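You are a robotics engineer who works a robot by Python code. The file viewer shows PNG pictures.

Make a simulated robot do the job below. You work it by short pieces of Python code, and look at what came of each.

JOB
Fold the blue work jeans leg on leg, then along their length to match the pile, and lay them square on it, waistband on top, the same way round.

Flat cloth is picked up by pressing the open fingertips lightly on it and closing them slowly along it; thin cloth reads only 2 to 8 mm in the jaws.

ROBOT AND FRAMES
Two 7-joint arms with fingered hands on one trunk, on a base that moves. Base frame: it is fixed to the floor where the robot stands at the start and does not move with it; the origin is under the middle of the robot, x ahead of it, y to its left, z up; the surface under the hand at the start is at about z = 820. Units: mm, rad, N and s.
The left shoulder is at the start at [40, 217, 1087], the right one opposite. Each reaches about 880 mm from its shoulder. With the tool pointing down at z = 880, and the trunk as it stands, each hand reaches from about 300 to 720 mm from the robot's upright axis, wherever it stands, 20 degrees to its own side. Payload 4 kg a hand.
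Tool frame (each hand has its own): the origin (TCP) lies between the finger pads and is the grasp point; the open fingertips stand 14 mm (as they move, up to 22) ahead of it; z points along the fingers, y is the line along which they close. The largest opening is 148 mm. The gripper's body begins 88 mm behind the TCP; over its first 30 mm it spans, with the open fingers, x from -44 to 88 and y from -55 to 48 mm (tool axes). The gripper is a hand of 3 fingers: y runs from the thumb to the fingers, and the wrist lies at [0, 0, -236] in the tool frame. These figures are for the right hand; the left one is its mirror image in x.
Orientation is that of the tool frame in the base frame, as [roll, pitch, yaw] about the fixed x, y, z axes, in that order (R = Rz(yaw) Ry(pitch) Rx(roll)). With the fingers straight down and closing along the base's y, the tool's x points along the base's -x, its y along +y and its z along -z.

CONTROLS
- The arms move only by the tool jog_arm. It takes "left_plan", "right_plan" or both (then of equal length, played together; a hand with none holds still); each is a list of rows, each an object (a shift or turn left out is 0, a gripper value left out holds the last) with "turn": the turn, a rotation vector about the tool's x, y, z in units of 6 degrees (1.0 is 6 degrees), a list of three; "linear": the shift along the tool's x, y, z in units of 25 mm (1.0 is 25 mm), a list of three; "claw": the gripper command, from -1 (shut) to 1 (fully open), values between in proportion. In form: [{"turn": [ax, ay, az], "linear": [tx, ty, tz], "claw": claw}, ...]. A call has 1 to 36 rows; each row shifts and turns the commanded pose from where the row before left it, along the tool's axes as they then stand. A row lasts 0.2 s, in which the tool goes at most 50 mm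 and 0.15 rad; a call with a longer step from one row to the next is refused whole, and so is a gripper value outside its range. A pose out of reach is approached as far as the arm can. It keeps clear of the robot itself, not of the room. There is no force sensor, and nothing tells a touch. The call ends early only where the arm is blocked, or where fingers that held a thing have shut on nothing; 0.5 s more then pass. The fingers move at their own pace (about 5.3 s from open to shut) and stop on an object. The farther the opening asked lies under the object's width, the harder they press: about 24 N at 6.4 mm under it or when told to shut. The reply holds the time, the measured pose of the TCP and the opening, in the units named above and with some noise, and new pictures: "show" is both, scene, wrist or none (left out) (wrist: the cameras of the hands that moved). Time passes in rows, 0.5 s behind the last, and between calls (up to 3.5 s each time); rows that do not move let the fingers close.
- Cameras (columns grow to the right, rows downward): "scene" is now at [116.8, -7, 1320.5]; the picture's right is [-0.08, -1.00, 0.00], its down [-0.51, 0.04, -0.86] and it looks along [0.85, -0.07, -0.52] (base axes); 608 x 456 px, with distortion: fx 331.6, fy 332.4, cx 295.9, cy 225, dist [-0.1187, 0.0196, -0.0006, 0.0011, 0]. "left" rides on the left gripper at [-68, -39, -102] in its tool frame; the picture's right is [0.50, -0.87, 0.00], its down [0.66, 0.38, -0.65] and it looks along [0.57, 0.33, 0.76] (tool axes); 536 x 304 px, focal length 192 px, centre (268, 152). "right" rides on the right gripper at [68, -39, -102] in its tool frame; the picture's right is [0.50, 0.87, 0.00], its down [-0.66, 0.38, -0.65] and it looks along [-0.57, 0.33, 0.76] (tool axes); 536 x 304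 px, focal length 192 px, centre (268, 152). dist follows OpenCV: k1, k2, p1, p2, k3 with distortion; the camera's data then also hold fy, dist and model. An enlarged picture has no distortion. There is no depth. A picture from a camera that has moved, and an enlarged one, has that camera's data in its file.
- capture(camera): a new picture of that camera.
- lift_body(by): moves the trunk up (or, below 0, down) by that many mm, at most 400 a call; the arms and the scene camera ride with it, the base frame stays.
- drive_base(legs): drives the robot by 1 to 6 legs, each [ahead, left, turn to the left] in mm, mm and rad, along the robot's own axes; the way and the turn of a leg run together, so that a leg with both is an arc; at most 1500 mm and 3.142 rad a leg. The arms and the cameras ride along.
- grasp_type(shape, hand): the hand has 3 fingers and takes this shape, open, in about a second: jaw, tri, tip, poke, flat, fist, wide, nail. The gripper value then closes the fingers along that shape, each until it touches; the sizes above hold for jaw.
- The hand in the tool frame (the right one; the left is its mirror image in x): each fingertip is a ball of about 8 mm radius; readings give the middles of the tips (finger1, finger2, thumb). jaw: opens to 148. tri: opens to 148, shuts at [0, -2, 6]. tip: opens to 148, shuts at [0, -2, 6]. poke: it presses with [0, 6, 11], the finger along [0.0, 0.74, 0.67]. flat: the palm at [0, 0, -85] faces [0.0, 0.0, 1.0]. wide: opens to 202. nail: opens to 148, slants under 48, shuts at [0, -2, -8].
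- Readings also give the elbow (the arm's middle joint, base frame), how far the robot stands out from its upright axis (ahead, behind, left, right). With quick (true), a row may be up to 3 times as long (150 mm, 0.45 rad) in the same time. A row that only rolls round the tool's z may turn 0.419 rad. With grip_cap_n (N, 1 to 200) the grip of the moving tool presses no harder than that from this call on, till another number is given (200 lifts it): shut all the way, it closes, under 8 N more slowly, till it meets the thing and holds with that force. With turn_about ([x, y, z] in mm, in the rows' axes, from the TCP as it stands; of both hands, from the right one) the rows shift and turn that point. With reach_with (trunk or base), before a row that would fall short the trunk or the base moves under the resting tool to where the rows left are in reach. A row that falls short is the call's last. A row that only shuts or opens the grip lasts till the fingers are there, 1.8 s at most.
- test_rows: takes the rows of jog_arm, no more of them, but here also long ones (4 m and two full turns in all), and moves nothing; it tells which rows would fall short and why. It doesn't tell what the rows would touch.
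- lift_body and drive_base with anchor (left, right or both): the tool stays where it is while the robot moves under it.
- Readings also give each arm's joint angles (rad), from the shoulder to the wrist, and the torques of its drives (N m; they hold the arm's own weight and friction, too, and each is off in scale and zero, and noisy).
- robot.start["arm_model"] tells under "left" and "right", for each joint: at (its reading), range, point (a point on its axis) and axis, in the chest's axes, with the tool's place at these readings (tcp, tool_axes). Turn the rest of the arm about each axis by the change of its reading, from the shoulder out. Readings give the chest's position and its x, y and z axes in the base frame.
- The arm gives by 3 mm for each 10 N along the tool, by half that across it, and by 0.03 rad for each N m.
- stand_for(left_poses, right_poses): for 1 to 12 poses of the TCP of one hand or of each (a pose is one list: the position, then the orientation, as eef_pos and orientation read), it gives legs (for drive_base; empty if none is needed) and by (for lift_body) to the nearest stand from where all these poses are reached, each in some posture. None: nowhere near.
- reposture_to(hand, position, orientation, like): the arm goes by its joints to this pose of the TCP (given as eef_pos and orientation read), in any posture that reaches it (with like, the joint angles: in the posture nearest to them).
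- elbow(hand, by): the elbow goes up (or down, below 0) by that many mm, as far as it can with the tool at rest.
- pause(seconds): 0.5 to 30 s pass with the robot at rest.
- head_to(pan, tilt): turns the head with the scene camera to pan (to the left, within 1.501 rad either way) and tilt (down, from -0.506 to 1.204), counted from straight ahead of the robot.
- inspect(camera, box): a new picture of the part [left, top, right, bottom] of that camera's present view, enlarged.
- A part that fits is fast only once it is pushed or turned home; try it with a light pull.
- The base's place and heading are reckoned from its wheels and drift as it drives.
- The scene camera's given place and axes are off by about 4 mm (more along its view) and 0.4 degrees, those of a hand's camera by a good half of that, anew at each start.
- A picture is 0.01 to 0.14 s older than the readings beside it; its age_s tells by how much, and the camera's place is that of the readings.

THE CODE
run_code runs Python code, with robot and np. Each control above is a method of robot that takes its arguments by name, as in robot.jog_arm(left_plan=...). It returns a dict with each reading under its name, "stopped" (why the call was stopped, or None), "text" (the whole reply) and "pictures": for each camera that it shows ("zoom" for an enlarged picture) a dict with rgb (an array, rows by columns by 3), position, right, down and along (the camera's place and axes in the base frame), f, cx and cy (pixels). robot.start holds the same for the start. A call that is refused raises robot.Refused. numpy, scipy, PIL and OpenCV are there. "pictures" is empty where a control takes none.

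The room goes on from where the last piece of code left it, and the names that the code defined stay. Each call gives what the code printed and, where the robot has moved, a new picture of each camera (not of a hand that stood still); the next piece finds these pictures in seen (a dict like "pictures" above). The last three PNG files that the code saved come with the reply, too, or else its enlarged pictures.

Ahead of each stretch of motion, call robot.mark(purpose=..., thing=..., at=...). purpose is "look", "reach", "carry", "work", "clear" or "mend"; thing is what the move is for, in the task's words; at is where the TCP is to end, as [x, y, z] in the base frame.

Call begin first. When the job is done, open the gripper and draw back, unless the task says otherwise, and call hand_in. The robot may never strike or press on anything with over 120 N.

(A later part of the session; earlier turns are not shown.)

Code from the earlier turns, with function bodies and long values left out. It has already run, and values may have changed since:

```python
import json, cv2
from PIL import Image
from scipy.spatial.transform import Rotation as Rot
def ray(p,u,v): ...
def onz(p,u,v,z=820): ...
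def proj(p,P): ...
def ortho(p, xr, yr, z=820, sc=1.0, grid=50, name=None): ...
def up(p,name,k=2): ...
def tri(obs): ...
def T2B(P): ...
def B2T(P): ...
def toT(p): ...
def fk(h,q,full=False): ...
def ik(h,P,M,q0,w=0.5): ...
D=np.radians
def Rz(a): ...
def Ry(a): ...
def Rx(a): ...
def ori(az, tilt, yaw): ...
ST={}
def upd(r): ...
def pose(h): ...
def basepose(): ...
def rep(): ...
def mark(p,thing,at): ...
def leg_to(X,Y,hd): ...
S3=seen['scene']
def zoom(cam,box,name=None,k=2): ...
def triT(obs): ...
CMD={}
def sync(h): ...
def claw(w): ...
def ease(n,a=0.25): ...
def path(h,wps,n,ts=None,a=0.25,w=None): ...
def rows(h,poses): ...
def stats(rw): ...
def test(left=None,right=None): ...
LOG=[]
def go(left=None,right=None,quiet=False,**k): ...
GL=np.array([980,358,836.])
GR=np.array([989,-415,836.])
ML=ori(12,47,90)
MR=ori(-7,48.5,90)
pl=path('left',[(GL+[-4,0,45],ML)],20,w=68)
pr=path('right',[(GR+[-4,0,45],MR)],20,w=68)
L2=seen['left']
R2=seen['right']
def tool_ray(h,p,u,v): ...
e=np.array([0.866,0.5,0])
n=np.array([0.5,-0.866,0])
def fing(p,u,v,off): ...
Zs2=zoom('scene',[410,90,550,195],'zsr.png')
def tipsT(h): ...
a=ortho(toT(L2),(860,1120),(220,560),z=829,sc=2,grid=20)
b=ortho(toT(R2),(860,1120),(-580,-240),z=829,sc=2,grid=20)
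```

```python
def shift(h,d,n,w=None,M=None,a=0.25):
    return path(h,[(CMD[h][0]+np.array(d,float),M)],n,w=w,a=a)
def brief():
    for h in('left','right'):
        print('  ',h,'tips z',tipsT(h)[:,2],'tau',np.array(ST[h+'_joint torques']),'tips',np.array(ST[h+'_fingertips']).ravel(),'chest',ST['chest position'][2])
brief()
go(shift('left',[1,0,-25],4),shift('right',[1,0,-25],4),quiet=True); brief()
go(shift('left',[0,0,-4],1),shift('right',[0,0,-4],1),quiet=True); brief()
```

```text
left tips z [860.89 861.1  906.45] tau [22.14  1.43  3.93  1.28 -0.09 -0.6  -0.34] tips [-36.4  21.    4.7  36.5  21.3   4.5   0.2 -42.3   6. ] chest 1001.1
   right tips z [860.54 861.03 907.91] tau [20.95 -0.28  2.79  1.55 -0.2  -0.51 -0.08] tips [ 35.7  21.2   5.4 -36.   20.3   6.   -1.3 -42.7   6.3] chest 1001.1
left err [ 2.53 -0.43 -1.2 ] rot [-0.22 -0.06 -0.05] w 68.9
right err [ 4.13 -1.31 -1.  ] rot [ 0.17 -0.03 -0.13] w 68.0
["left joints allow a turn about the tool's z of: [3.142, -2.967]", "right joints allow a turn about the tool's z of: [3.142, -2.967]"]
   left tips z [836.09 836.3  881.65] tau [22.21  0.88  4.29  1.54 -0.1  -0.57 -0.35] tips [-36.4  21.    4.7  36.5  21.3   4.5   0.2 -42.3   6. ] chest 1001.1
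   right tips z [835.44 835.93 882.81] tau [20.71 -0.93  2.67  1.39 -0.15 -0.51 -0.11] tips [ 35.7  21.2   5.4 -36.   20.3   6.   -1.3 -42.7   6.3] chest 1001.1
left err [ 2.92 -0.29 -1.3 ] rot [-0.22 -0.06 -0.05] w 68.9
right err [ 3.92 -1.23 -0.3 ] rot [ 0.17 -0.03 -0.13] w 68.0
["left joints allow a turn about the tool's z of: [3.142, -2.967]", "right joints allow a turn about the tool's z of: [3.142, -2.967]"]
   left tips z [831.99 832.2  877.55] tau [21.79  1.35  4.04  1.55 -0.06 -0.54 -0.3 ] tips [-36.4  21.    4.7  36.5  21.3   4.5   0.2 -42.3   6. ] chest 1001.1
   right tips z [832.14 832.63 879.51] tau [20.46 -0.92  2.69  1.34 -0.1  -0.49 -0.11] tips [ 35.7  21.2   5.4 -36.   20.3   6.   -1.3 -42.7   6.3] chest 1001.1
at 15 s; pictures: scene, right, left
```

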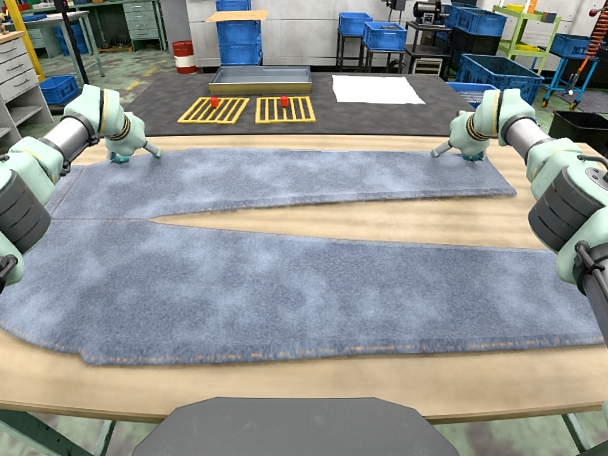

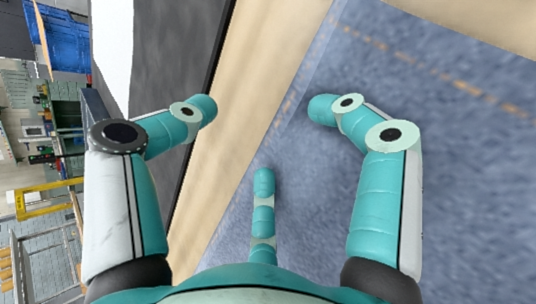

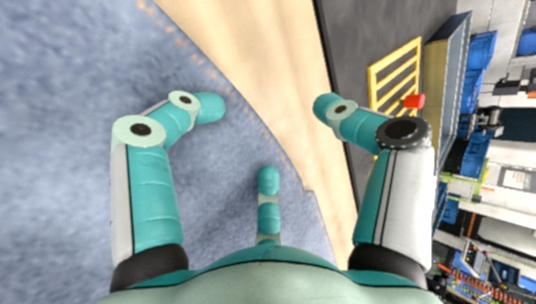

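```python
def tau(h): return np.array(ST[h+'_joint torques'])
base_t={'left':22.1,'right':20.7}
done={'left':False,'right':False}
for i in range(4):
    kw={h:shift(h,[0,0,-2.5],1) for h in done if not done[h]}
    if not kw: break
    go(**kw,quiet=True); brief()
    for h in done:
        if base_t[h]-tau(h)[0]>2.0: done[h]=True
print(done)
```

```text
left err [ 2.38  0.16 -0.1 ] rot [-0.22 -0.06 -0.05] w 68.0
right err [ 2.89 -0.92  0.4 ] rot [ 0.21 -0.15 -0.13] w 67.8
["left joints allow a turn about the tool's z of: [3.142, -2.967]", "right joints allow a turn about the tool's z of: [3.142, -2.967]"]
   left tips z [830.19 831.06 876.25] tau [20.92  0.93  3.63  0.92  0.01 -0.32 -0.35] tips [-36.5  20.1   6.4  36.5  19.4   6.3   0.2 -42.3   6. ] chest 1001.1
   right tips z [831.19 831.04 877.78] tau [18.83 -0.81  2.6   1.26  0.   -0.17 -0.1 ] tips [ 35.9  19.2   6.3 -36.1  20.3   5.7  -1.3 -42.7   6.3] chest 1001.1
left err [ 1.81 -0.29  1.9 ] rot [-0.15 -0.11 -0.05] w 67.5
right err [ 2.35 -0.46  2.2 ] rot [ 0.15 -0.2  -0.13] w 67.8
["left joints allow a turn about the tool's z of: [3.142, -2.967]", "right joints allow a turn about the tool's z of: [3.142, -2.967]"]
   left tips z [829.71 830.62 875.79] tau [18.89  1.01  3.17  1.05  0.27  0.07 -0.29] tips [-36.5  20.1   6.4  35.6  19.9   5.6   0.2 -42.3   6. ] chest 1001.1
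   right tips z [830.51 831.65 877.11] tau [16.76 -0.23  1.96  1.78  0.16  0.44 -0.1 ] tips [ 35.9  19.2   6.3 -36.   18.5   5.7  -1.3 -42.7   6.3] chest 1001.1
{'left': True, 'right': True}
at 17 s; pictures: scene
```

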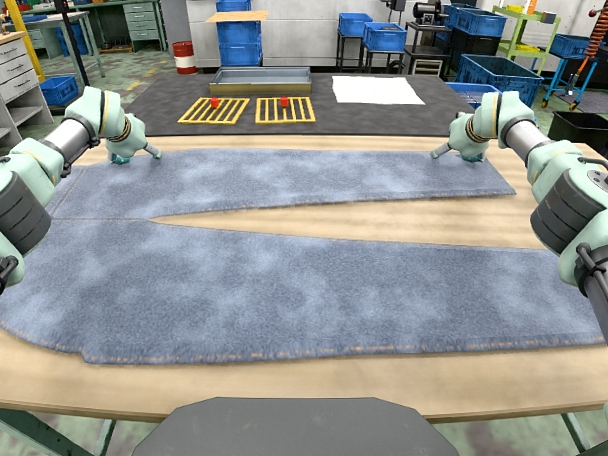

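```python
ws=list(np.linspace(68,12,15)[1:])+[0,0,0,0]
def closing(h,alpha,ws,w0,extra=np.zeros(3)):
    P,M,_=CMD[h]; out=[]; wa=w0
    for i,w in enumerate(ws):
        wa=max(w,wa-5)
        out.append((P+[0,0,-(w0-wa)/4*np.sin(D(alpha))*0.95]+extra*(w0-wa)/w0,M,w))
    return out
r=go(closing('left',47,ws,68),closing('right',48.5,ws,68),quiet=True); brief()
```

```text
left err [2.05 0.44 1.31] rot [-0.07 -0.21 -0.05] w 0.0
right err [3.21 0.02 2.2 ] rot [ 0.26 -0.21 -0.13] w 0.0
["left joints allow a turn about the tool's z of: [3.142, -2.967]", "right joints allow a turn about the tool's z of: [3.316, -2.967]"]
   left tips z [829.48 830.15 835.97] tau [19.4   0.83  3.52  1.02  0.12 -0.17 -0.34] tips [-5.2  1.5  8.7  4.7  2.   7.2  0.2 -6.6  7.9] chest 1001.1
   right tips z [830.86 831.23 837.71] tau [17.55  0.89  1.53  1.25 -0.34  0.04 -0.05] tips [ 5.   2.3  6.8 -5.2  1.7  7.   0.5 -7.5  7.6] chest 1001.1
at 25 s; pictures: scene, right, left
```

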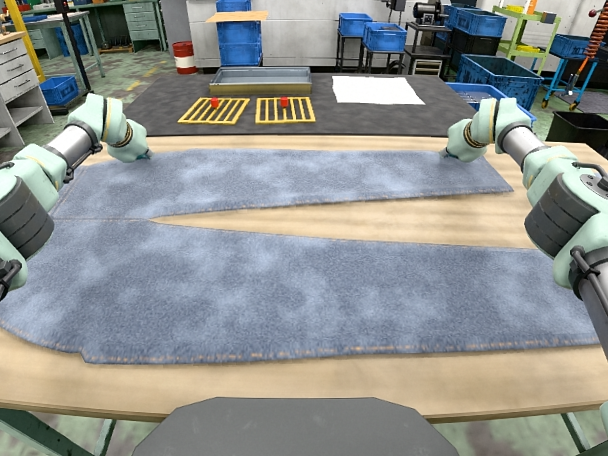

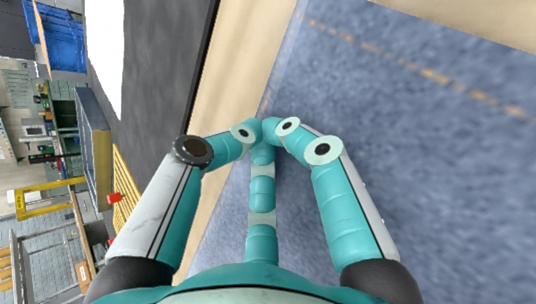

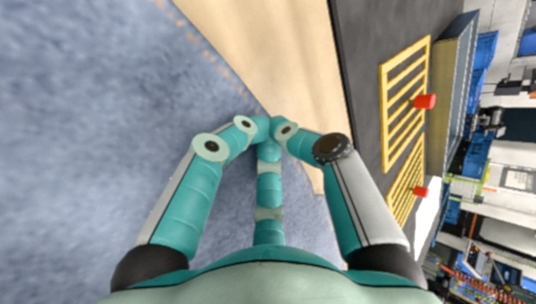

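```python
zoom('right',[190,60,370,200],'zr.png'); zoom('left',[180,60,360,200],'zl.png')
L3=seen['left'];R3=seen['right']
a=ortho(toT(L3),(860,1120),(220,560),z=826,sc=2,grid=20); b=ortho(toT(R3),(860,1120),(-580,-240),z=826,sc=2,grid=20)
Image.fromarray(np.hstack([a,b])).save('o.png')
print(tipsT('left'),tipsT('right'))
```

```text
[[983.23 364.62 829.48]
 [983.87 354.64 830.15]
 [989.15 360.37 835.97]] [[ 992.16 -420.36  830.86]
 [ 993.97 -410.31  831.23]
 [ 999.73 -416.81  837.71]]
at 27 s; pictures: zr.png, zl.png, o.png
```

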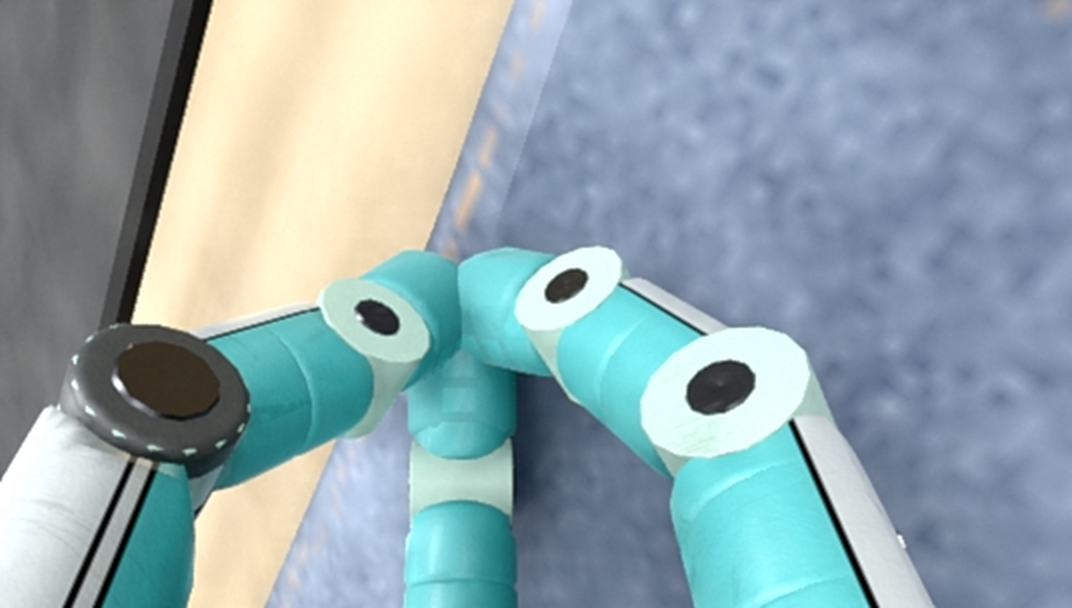

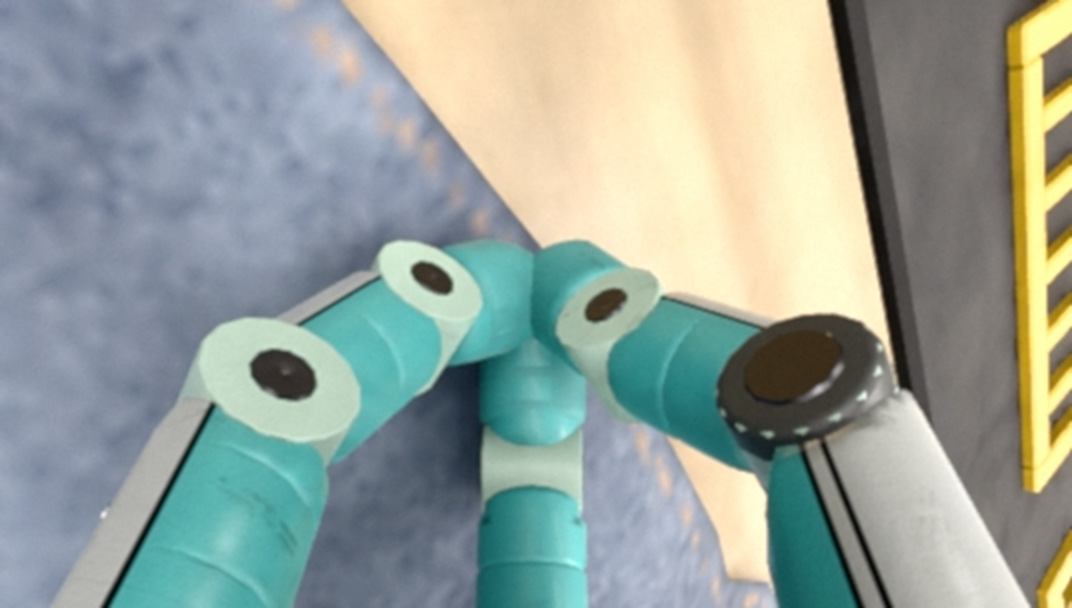

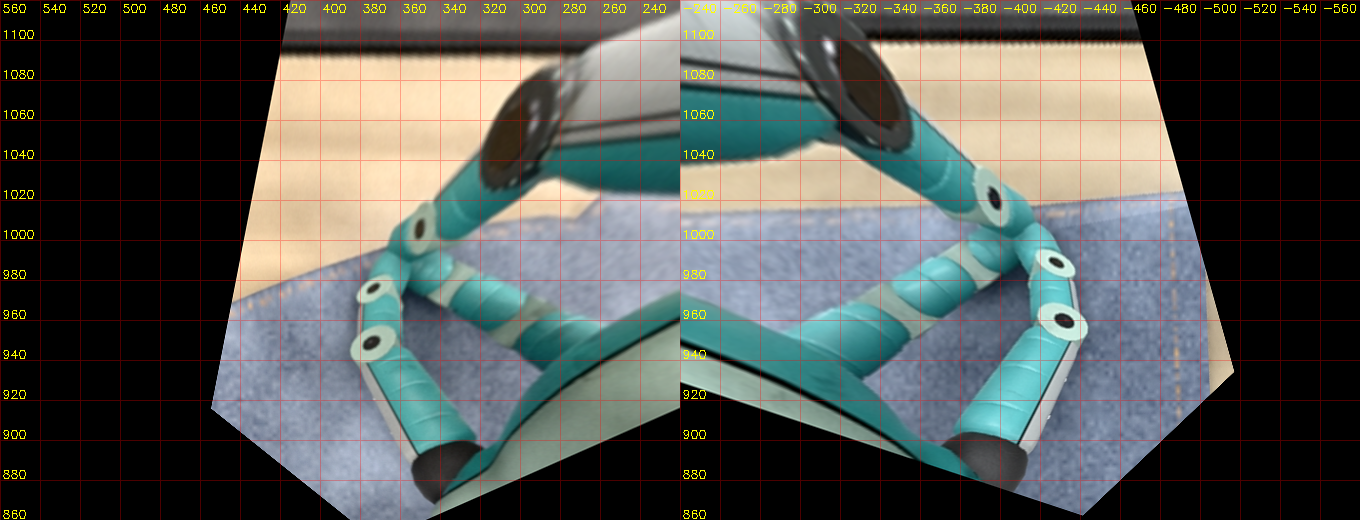

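```python
mark('mend','far leg of the jeans, drawn into reach',[930,358,835])
print(CMD['left'][0],CMD['right'][0])
pl=path('left',[([925,356,834.5],ori(12,34,90))],8,w=0); pr=path('right',[([932,-413,834.5],ori(-7,35,90))],8,w=0)
test(pl,pr)
r=go(pl,pr,quiet=True); brief()
```

```text
[977.   358.   835.19] [ 986.  -415.   834.9]
{'left_plan': (np.float64(8.7), np.float64(0.038)), 'right_plan': (np.float64(9.0), np.float64(0.039))}
every row is in reach
left fingertips at the last pose, as now bent (base frame): [[954.0, 281.0, 827.0], [955.0, 271.0, 828.0], [962.0, 277.0, 832.0]]
right fingertips at the last pose, as now bent (base frame): [[895.0, -496.0, 829.0], [897.0, -486.0, 829.0], [903.0, -493.0, 834.0]]
left err [ 2.62 -0.53  2.5 ] rot [ 0.06 -0.82 -0.22] w 0.0
right err [3.11 0.44 3.2 ] rot [ 0.07 -0.4   0.05] w 0.0
["left joints allow a turn about the tool's z of: [3.142, -3.142]", "right joints allow a turn about the tool's z of: [3.142, -2.967]"]
   left tips z [830.17 829.96 834.28] tau [17.22  2.24  3.    0.61  0.23  0.79 -0.34] tips [-5.9  1.3  7.4  4.7  2.   7.2  0.2 -6.6  7.9] chest 1001.1
   right tips z [830.81 831.02 835.85] tau [16.31  0.11  2.09  0.74 -0.01  0.68 -0.13] tips [ 5.   2.3  6.8 -5.2  1.7  7.   0.5 -7.5  7.6] chest 1001.1
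at 29 s; pictures: scene, right, left
```

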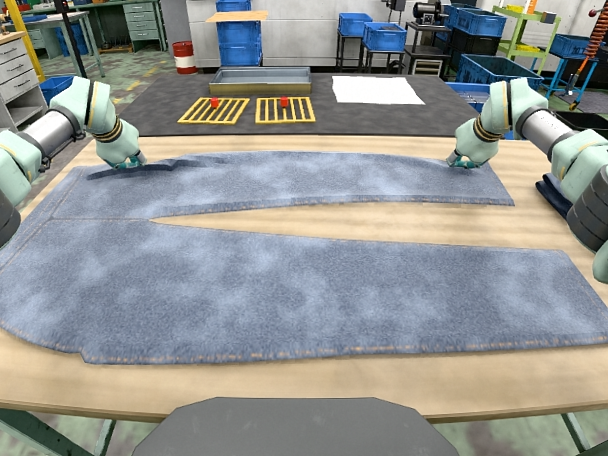

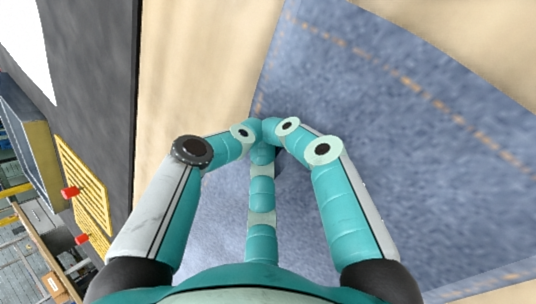

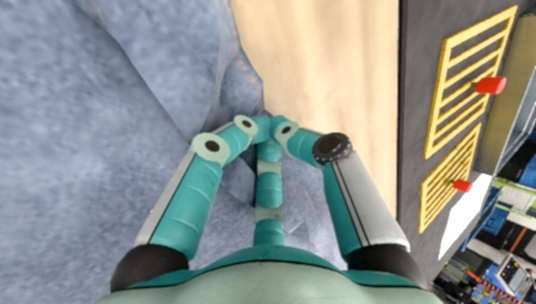

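```python
S5=seen['scene'];L4=seen['left'];R4=seen['right']
zoom('scene',[50,110,230,230],'zs.png')
ortho(toT(S5),(350,1150),(-700,650),z=828,name='o3.png')
a=ortho(toT(L4),(780,1040),(220,560),z=828,sc=2,grid=20); b=ortho(toT(R4),(780,1040),(-580,-240),z=828,sc=2,grid=20)
Image.fromarray(np.hstack([a,b])).save('o.png')
```

```text
at 31 s; pictures: zs.png, o3.png, o.png
```

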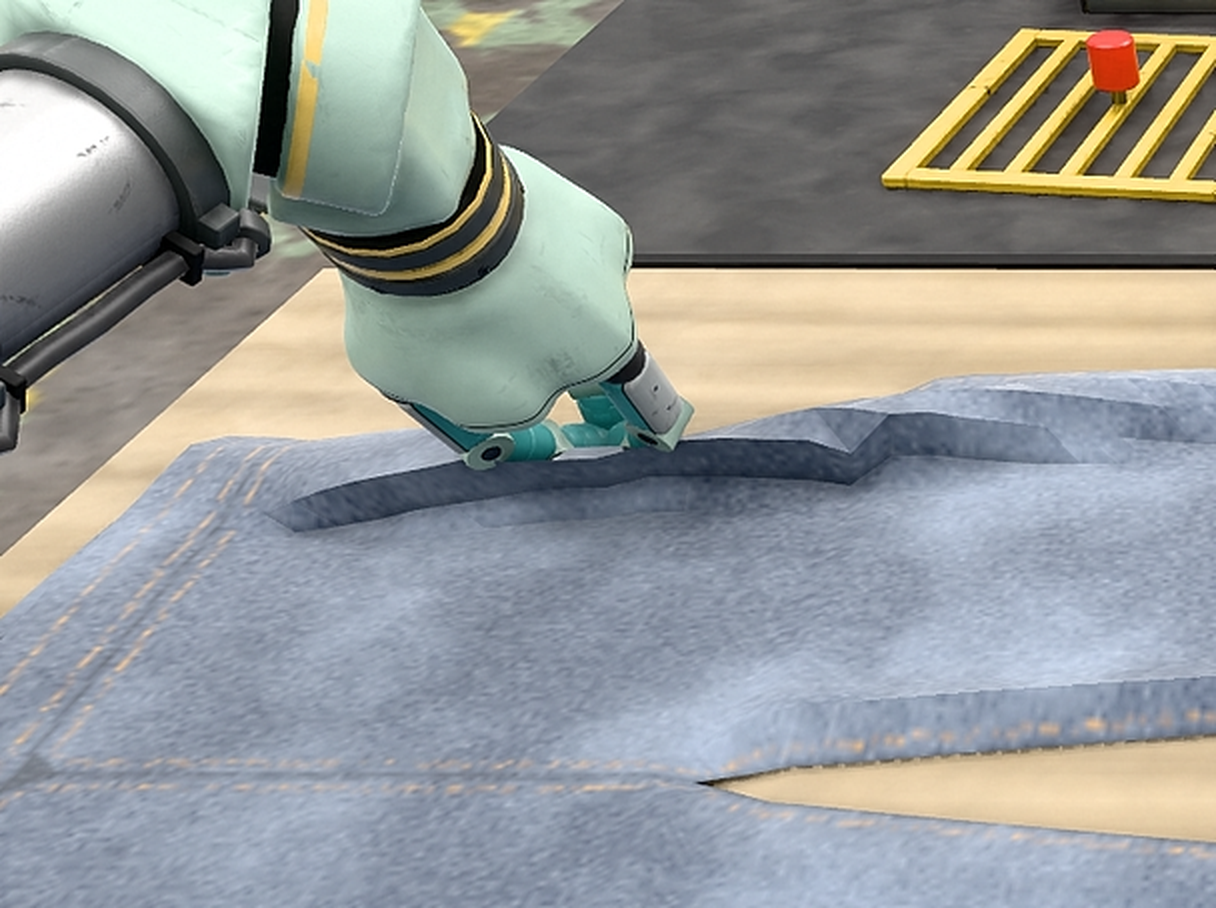

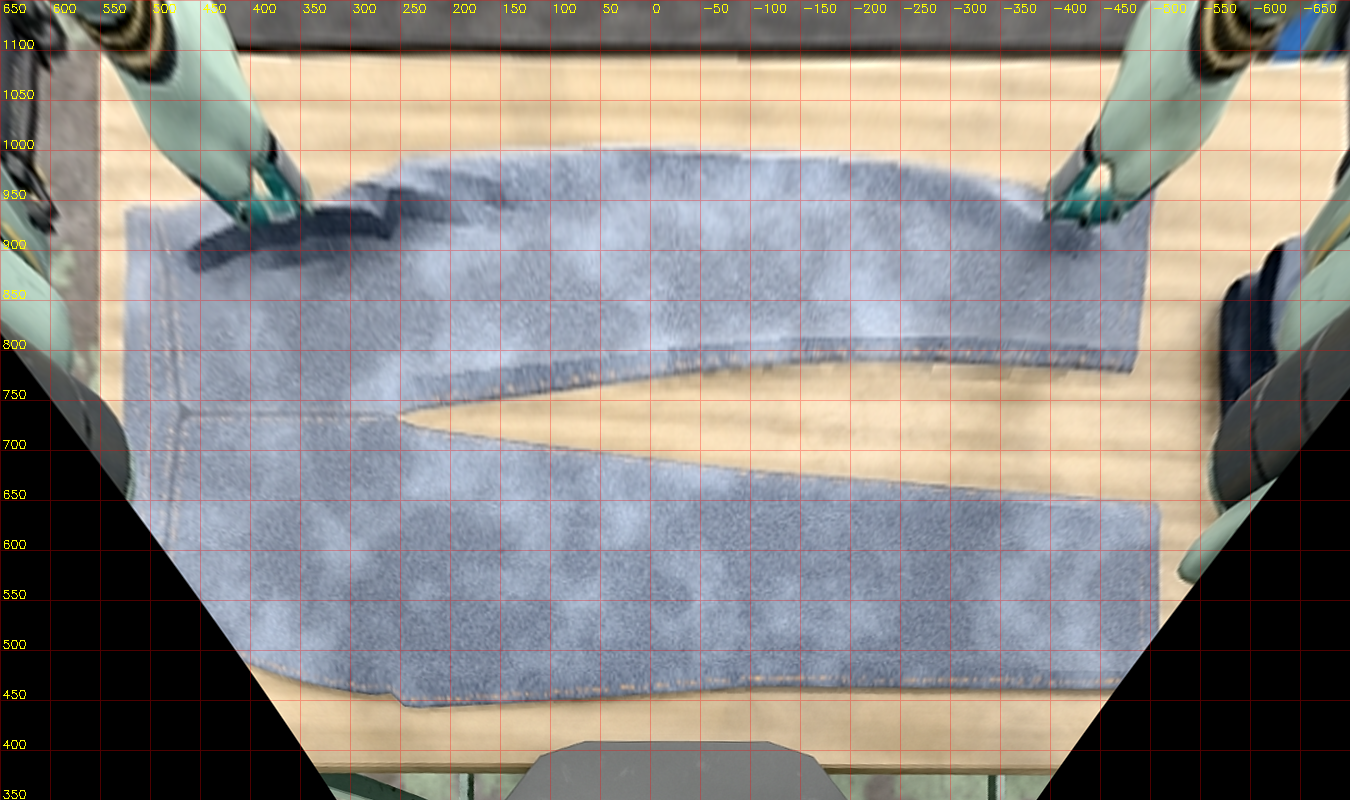

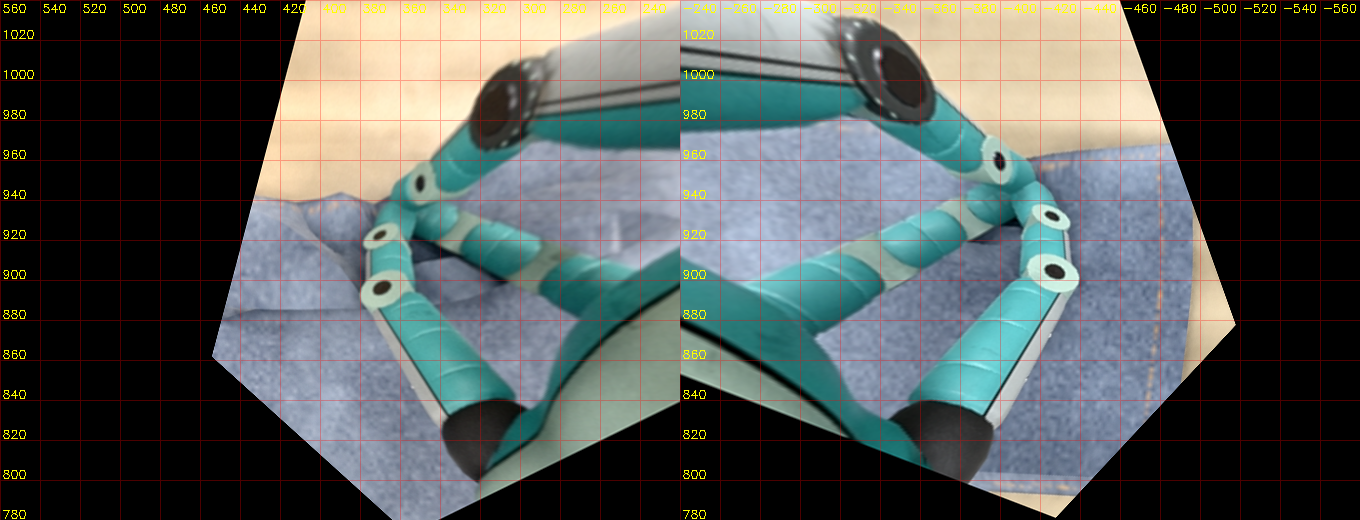

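```python
n=14
pr=path('right',[([806,-400,834.5],ori(-7,3,90))],n,w=0)
pl=path('left',[([925,358,870],ori(12,34,90)),([918,400,900],ori(14,33,90))],n,w=[0,0,0]+[52]*(n-3))
test(pl,pr)
mark('mend','far leg of the jeans, drawn into reach',[806,-400,835])
r=go(pl,pr,quiet=True); brief()
```

```text
{'left_plan': (np.float64(10.0), np.float64(0.006)), 'right_plan': (np.float64(12.0), np.float64(0.053))}
every row is in reach
left fingertips at the last pose, as now bent (base frame): [[950.0, 326.0, 892.0], [951.0, 316.0, 893.0], [959.0, 322.0, 897.0]]
right fingertips at the last pose, as now bent (base frame): [[766.0, -471.0, 828.0], [768.0, -462.0, 828.0], [776.0, -468.0, 829.0]]
left err [ 3.11  0.18 -1.2 ] rot [-0.06 -0.23 -0.16] w 52.9
right err [2.89 1.3  3.5 ] rot [ 0.18 -0.44  0.16] w 0.0
["left joints allow a turn about the tool's z of: [2.793, -3.316]", "right joints allow a turn about the tool's z of: [3.491, -2.618]"]
   left tips z [884.08 884.78 911.96] tau [21.26  0.6   3.44  1.3  -0.08 -0.52 -0.28] tips [-30.9  17.6   6.   29.3  17.    5.7  -0.2 -33.5   6.2] chest 1001.1
   right tips z [831.06 830.93 830.86] tau [14.87 -1.6   1.73 -0.08 -0.07  0.6  -0.13] tips [ 5.   2.3  6.8 -5.2  1.7  7.   0.5 -7.5  7.6] chest 1001.1
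at 37 s; pictures: scene, right, left
```

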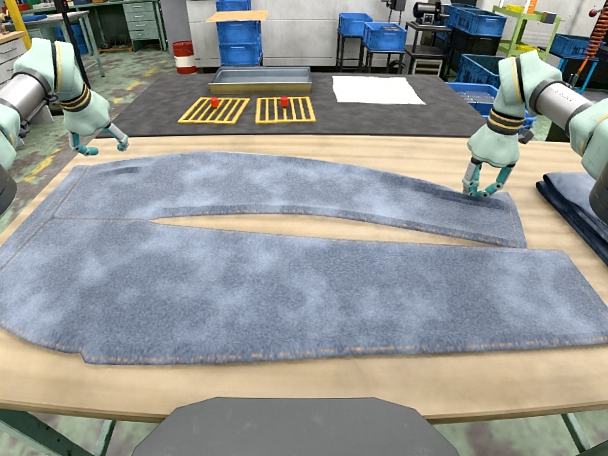

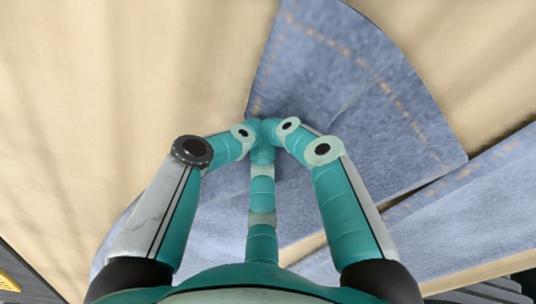

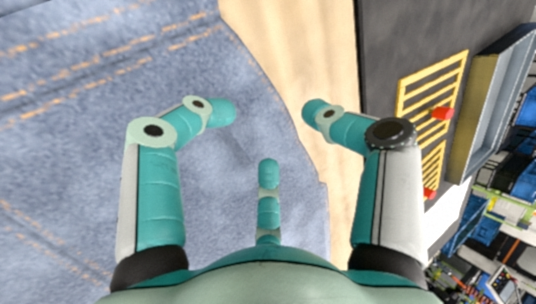

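```python
S6=seen['scene'];L5=seen['left'];R5=seen['right']
ortho(toT(S6),(350,1150),(-700,650),z=828,name='o3.png')
a=ortho(toT(L5),(800,1060),(220,560),z=828,sc=2,grid=20); b=ortho(toT(R5),(640,900),(-580,-240),z=828,sc=2,grid=20)
Image.fromarray(np.hstack([a,b])).save('o.png')
zoom('scene',[410,150,550,255],'zs.png');
```

```text
at 37 s; pictures: o3.png, o.png, zs.png
```

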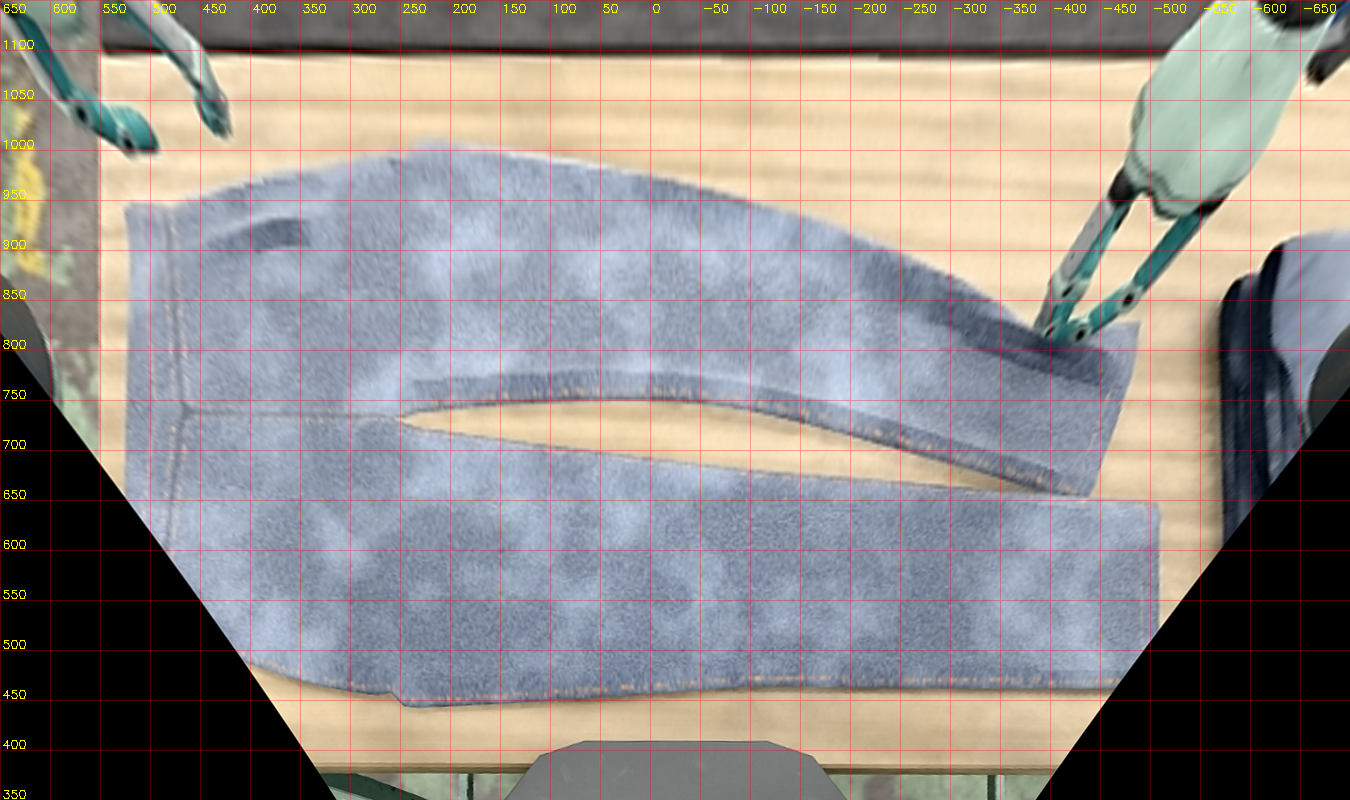

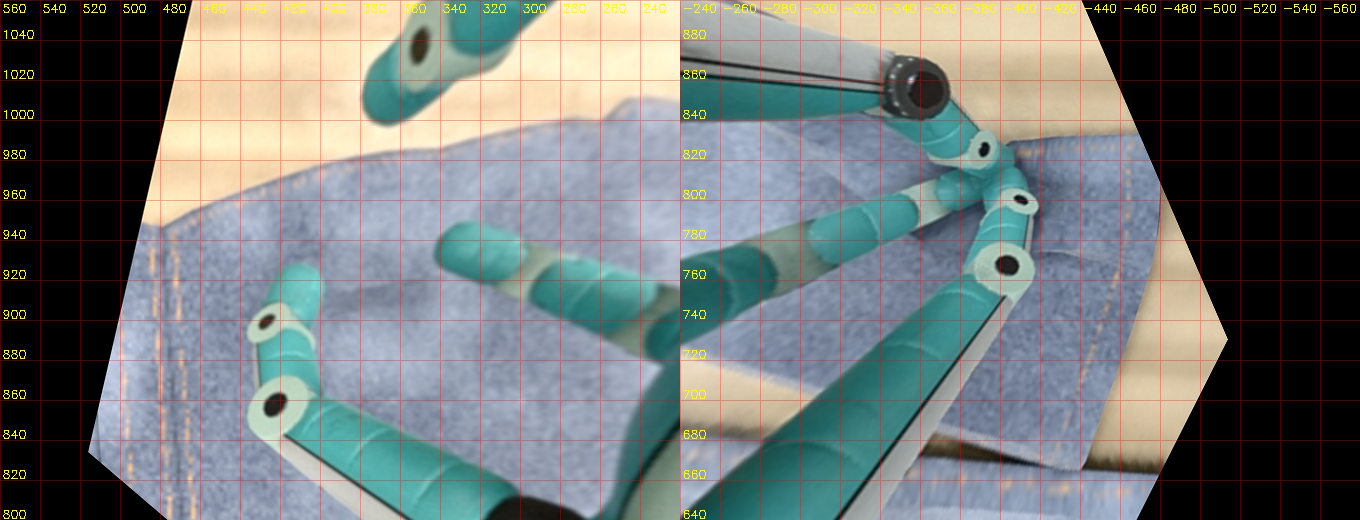

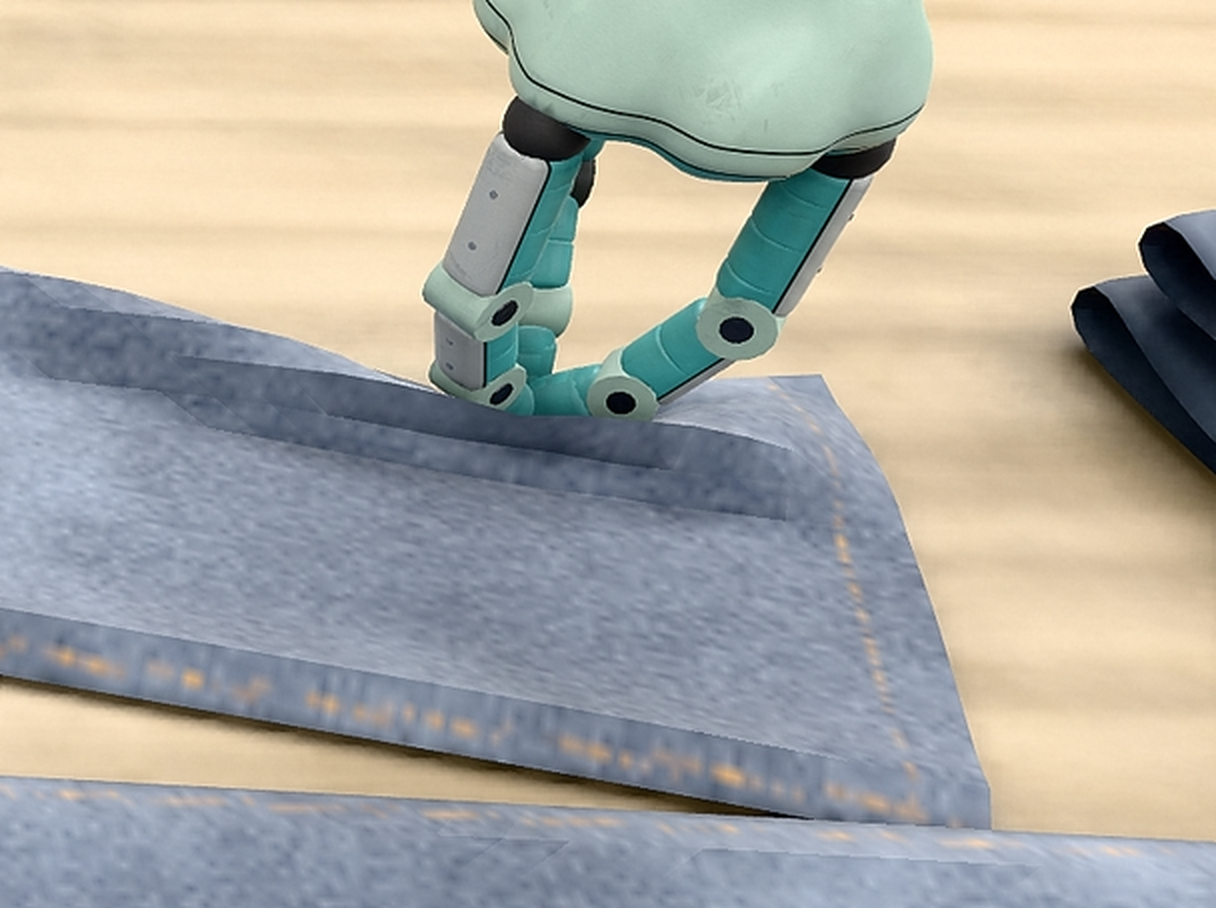

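```python
for X in (815,825,835):
    print(X); test(None,path('right',[([X,-398,834],ori(-12,3,90))],6,w=80))
n=15
pr=path('right',[([806,-400,856],ori(-8,3,90)),([812,-400,866],ori(-12,3,90))],4,w=[0,0,80,80])
pr+= [pr[-1]]*11
mark('reach','outer seam at the far cuff',[815,-400,834])
r=go(None,pr,quiet=True); brief()
```

```text
815
{'right_plan': (np.float64(2.0), np.float64(0.019))}
every row is in reach
right fingertips at the last pose, as now bent (base frame): [[775.0, -470.0, 828.0], [778.0, -460.0, 828.0], [785.0, -468.0, 828.0]]
825
{'right_plan': (np.float64(4.1), np.float64(0.019))}
right hand would fall short: row 6 (row 6: the arm is stretched; short by 3.0 mm and 0.0 rad; the last pose is in reach with the trunk moved by 50.0 mm; with reach_with the robot looks for a place from which the rows are in reach)
right fingertips at the last pose, as now bent (base frame): [[785.0, -471.0, 828.0], [788.0, -461.0, 828.0], [795.0, -469.0, 828.0]]
835
{'right_plan': (np.float64(6.2), np.float64(0.019))}
right hand would fall short: row 4, 5 (row 4: the arm is stretched; short by 5.0 mm and 0.017 rad; no clear posture reaches the last pose from here; it does with the base 100.0 mm ahead and 0.0 to the left; it does with the tool turned by [-0.07, -0.244, 0.0] rad about the base axes; with reach_with the robot looks for a place from which the rows are in reach)
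right fingertips at the last pose, as now bent (base frame): [[795.0, -472.0, 828.0], [798.0, -462.0, 828.0], [805.0, -469.0, 828.0]]
right err [ 3.14 -0.28 -0.1 ] rot [-0.15  0.13 -0.05] w 80.2
["right joints allow a turn about the tool's z of: [3.491, -2.618]"]
   left tips z [883.88 884.58 911.76] tau [21.53  0.15  3.61  1.06 -0.03 -0.43 -0.35] tips [-30.9  17.6   6.   29.3  17.    5.7  -0.2 -33.5   6.2] chest 1001.1
   right tips z [858.   858.09 862.24] tau [19.89 -1.73  2.67 -0.44 -0.13 -0.01 -0.05] tips [ 42.1  24.4   6.8 -41.4  23.7   6.5  -0.2 -48.1   6.1] chest 1001.1
at 40 s; pictures: scene, right
```

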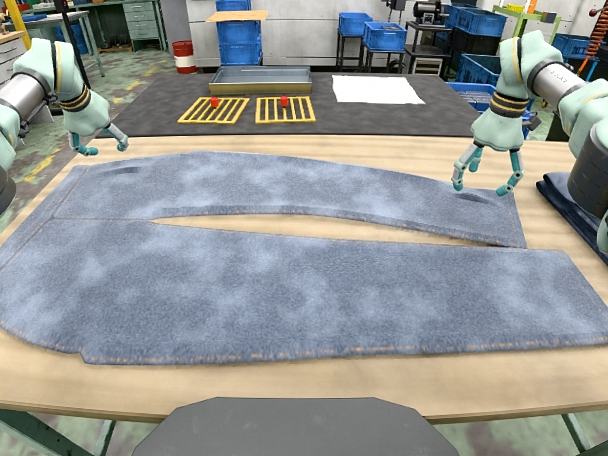

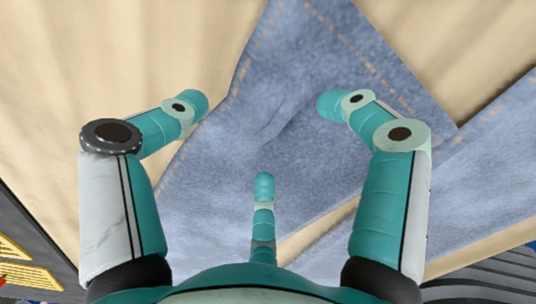

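```python
def handview(h,xr,yr,z=828,sc=2.5,p=None,name=None):
    p=p or seen[h]
    im=ortho(toT(p),xr,yr,z=z,sc=sc,grid=20)
    for t in tipsT(h):
        cv2.circle(im,(int((yr[1]-t[1])*sc),int((xr[1]-t[0])*sc)),int(8*sc),(255,0,255),2)
    if name: Image.fromarray(im).save(name)
    return im
print(tipsT('right'))
handview('right',(700,920),(-540,-260),name='o.png',sc=3);
```

```text
[[ 782.85 -436.46  858.  ]
 [ 800.96 -354.94  858.09]
 [ 862.46 -410.19  862.24]]
at 40 s; pictures: o.png
```

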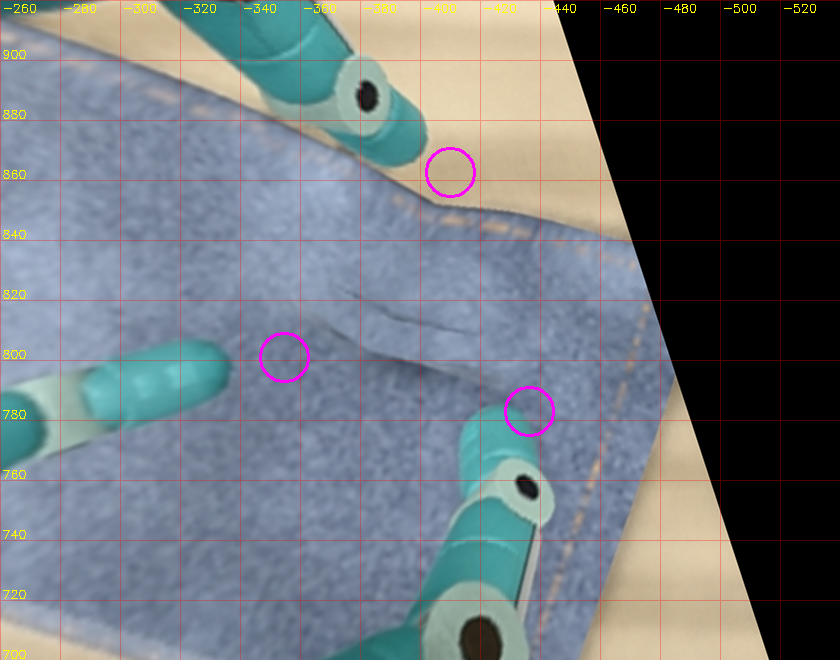

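```python
pr=path('right',[([816,-402,835.3],ori(-17,2.5,90))],5,w=80)
test(None,pr)
r=go(None,pr,quiet=True); brief()
P,M,_=CMD['right']
ws=list(np.linspace(80,12,15)[1:])+[0,0,0]
pr=[(P+[-6*(i+1)/len(ws),2*(i+1)/len(ws),-0.5*(i+1)/len(ws)],M,w) for i,w in enumerate(ws)]
r=go(None,pr,quiet=True); brief()
```

```text
{'right_plan': (np.float64(8.2), np.float64(0.023))}
every row is in reach
right fingertips at the last pose, as now bent (base frame): [[741.0, -500.0, 829.0], [772.0, -423.0, 829.0], [823.0, -488.0, 832.0]]
right err [ 2.96 -0.66  2.8 ] rot [ 0.17 -0.05  0.08] w 80.7
["right joints allow a turn about the tool's z of: [3.316, -2.618]"]
   left tips z [883.98 884.68 911.86] tau [21.12 -0.4   3.92  0.61  0.02 -0.5  -0.36] tips [-30.9  17.6   6.   29.3  17.    5.7  -0.2 -33.5   6.2] chest 1001.1
   right tips z [831.47 831.64 834.1 ] tau [16.12 -1.88  1.36 -0.23 -0.09  0.01 -0.04] tips [ 42.2  23.1   5.5 -41.4  24.9   5.5  -0.2 -48.1   6.1] chest 1001.1
right err [ 2.86 -0.57 -0.3 ] rot [ 0.08 -0.14  0.08] w 10.5
["right joints allow a turn about the tool's z of: [3.316, -2.793]"]
   left tips z [883.78 884.48 911.66] tau [21.87 -0.24  3.69  1.03 -0.04 -0.42 -0.33] tips [-30.9  17.6   6.   29.3  17.    5.7  -0.2 -33.5   6.2] chest 1001.1
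   right tips z [831.77 832.24 832.02] tau [19.56 -1.17  3.07 -0.28 -0.08  0.08 -0.06] tips [ 4.7  2.7  2.6 -5.9  1.7  2.2 -0.1 -7.   2.8] chest 1001.1
at 49 s; pictures: scene, right
```

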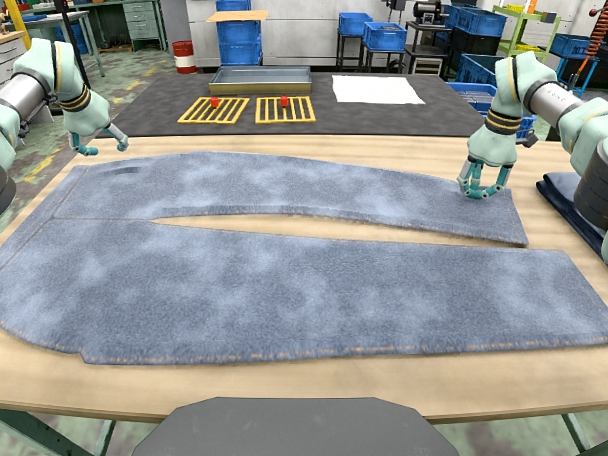

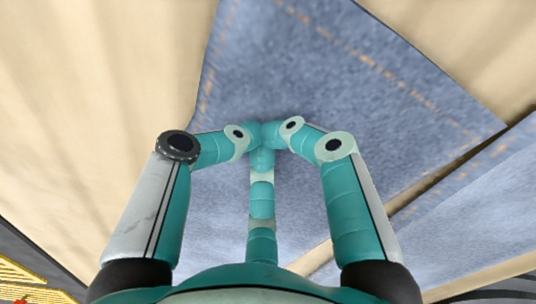

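```python
zoom('right',[160,70,370,200],'zr.png'); zoom('scene',[440,150,540,225],'zs.png')
r=upd(robot.capture(camera='right')) if False else None
print(tipsT('right'))
handview('right',(700,920),(-540,-260),name='o.png',sc=3);
print(LOG[-1]['text'])
```

```text
[[ 809.03 -404.31  831.77]
 [ 813.05 -394.46  832.24]
 [ 819.7  -402.55  832.02]]
time: 49.5
left_eef_pos: [952.0, 320.5, 898.5]
left_orientation: [-2.562, -0.002, -1.414]
left_width: 52.9
left_shape: jaw
left_fingertips: [[-30.9, 17.6, 6.0], [29.3, 17.0, 5.7], [-0.2, -33.5, 6.2]]
left_joint angles: [1.717, 0.503, -1.504, 0.499, -2.168, 1.396, -0.141]
left_joint torques: [21.87, -0.24, 3.69, 1.03, -0.04, -0.42, -0.33]
left_elbow: [543.0, 293.0, 1053.0]
right_eef_pos: [776.0, -468.0, 834.5]
right_orientation: [-3.096, 0.002, -1.951]
right_width: 10.5
right_shape: jaw
right_fingertips: [[4.7, 2.7, 2.6], [-5.9, 1.7, 2.2], [-0.1, -7.0, 2.8]]
right_joint angles: [1.738, 0.48, -1.777, 0.559, -2.023, 1.927, -0.262]
right_joint torques: [19.56, -1.17, 3.07, -0.28, -0.08, 0.08, -0.06]
right_elbow: [484.0, -430.0, 1052.0]
right joints allow a turn about the tool's z of: [3.316, -2.793]
trunk travel left (down, up): [-172.0, 334.0]
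robot x, y, heading: [143.3, -42.5, -0.086]
stands out: [820.0, 280.0, 510.0, 480.0]
chest position: [148.0, -39.9, 1001.1]
chest axes: [[0.9962, -0.0865, -0.0057], [0.0865, 0.9963, -0.0001], [0.0057, -0.0004, 1.0]]
head pan, tilt: [0.0, 0.702]
at 49 s; pictures: zr.png, zs.png, o.png
```

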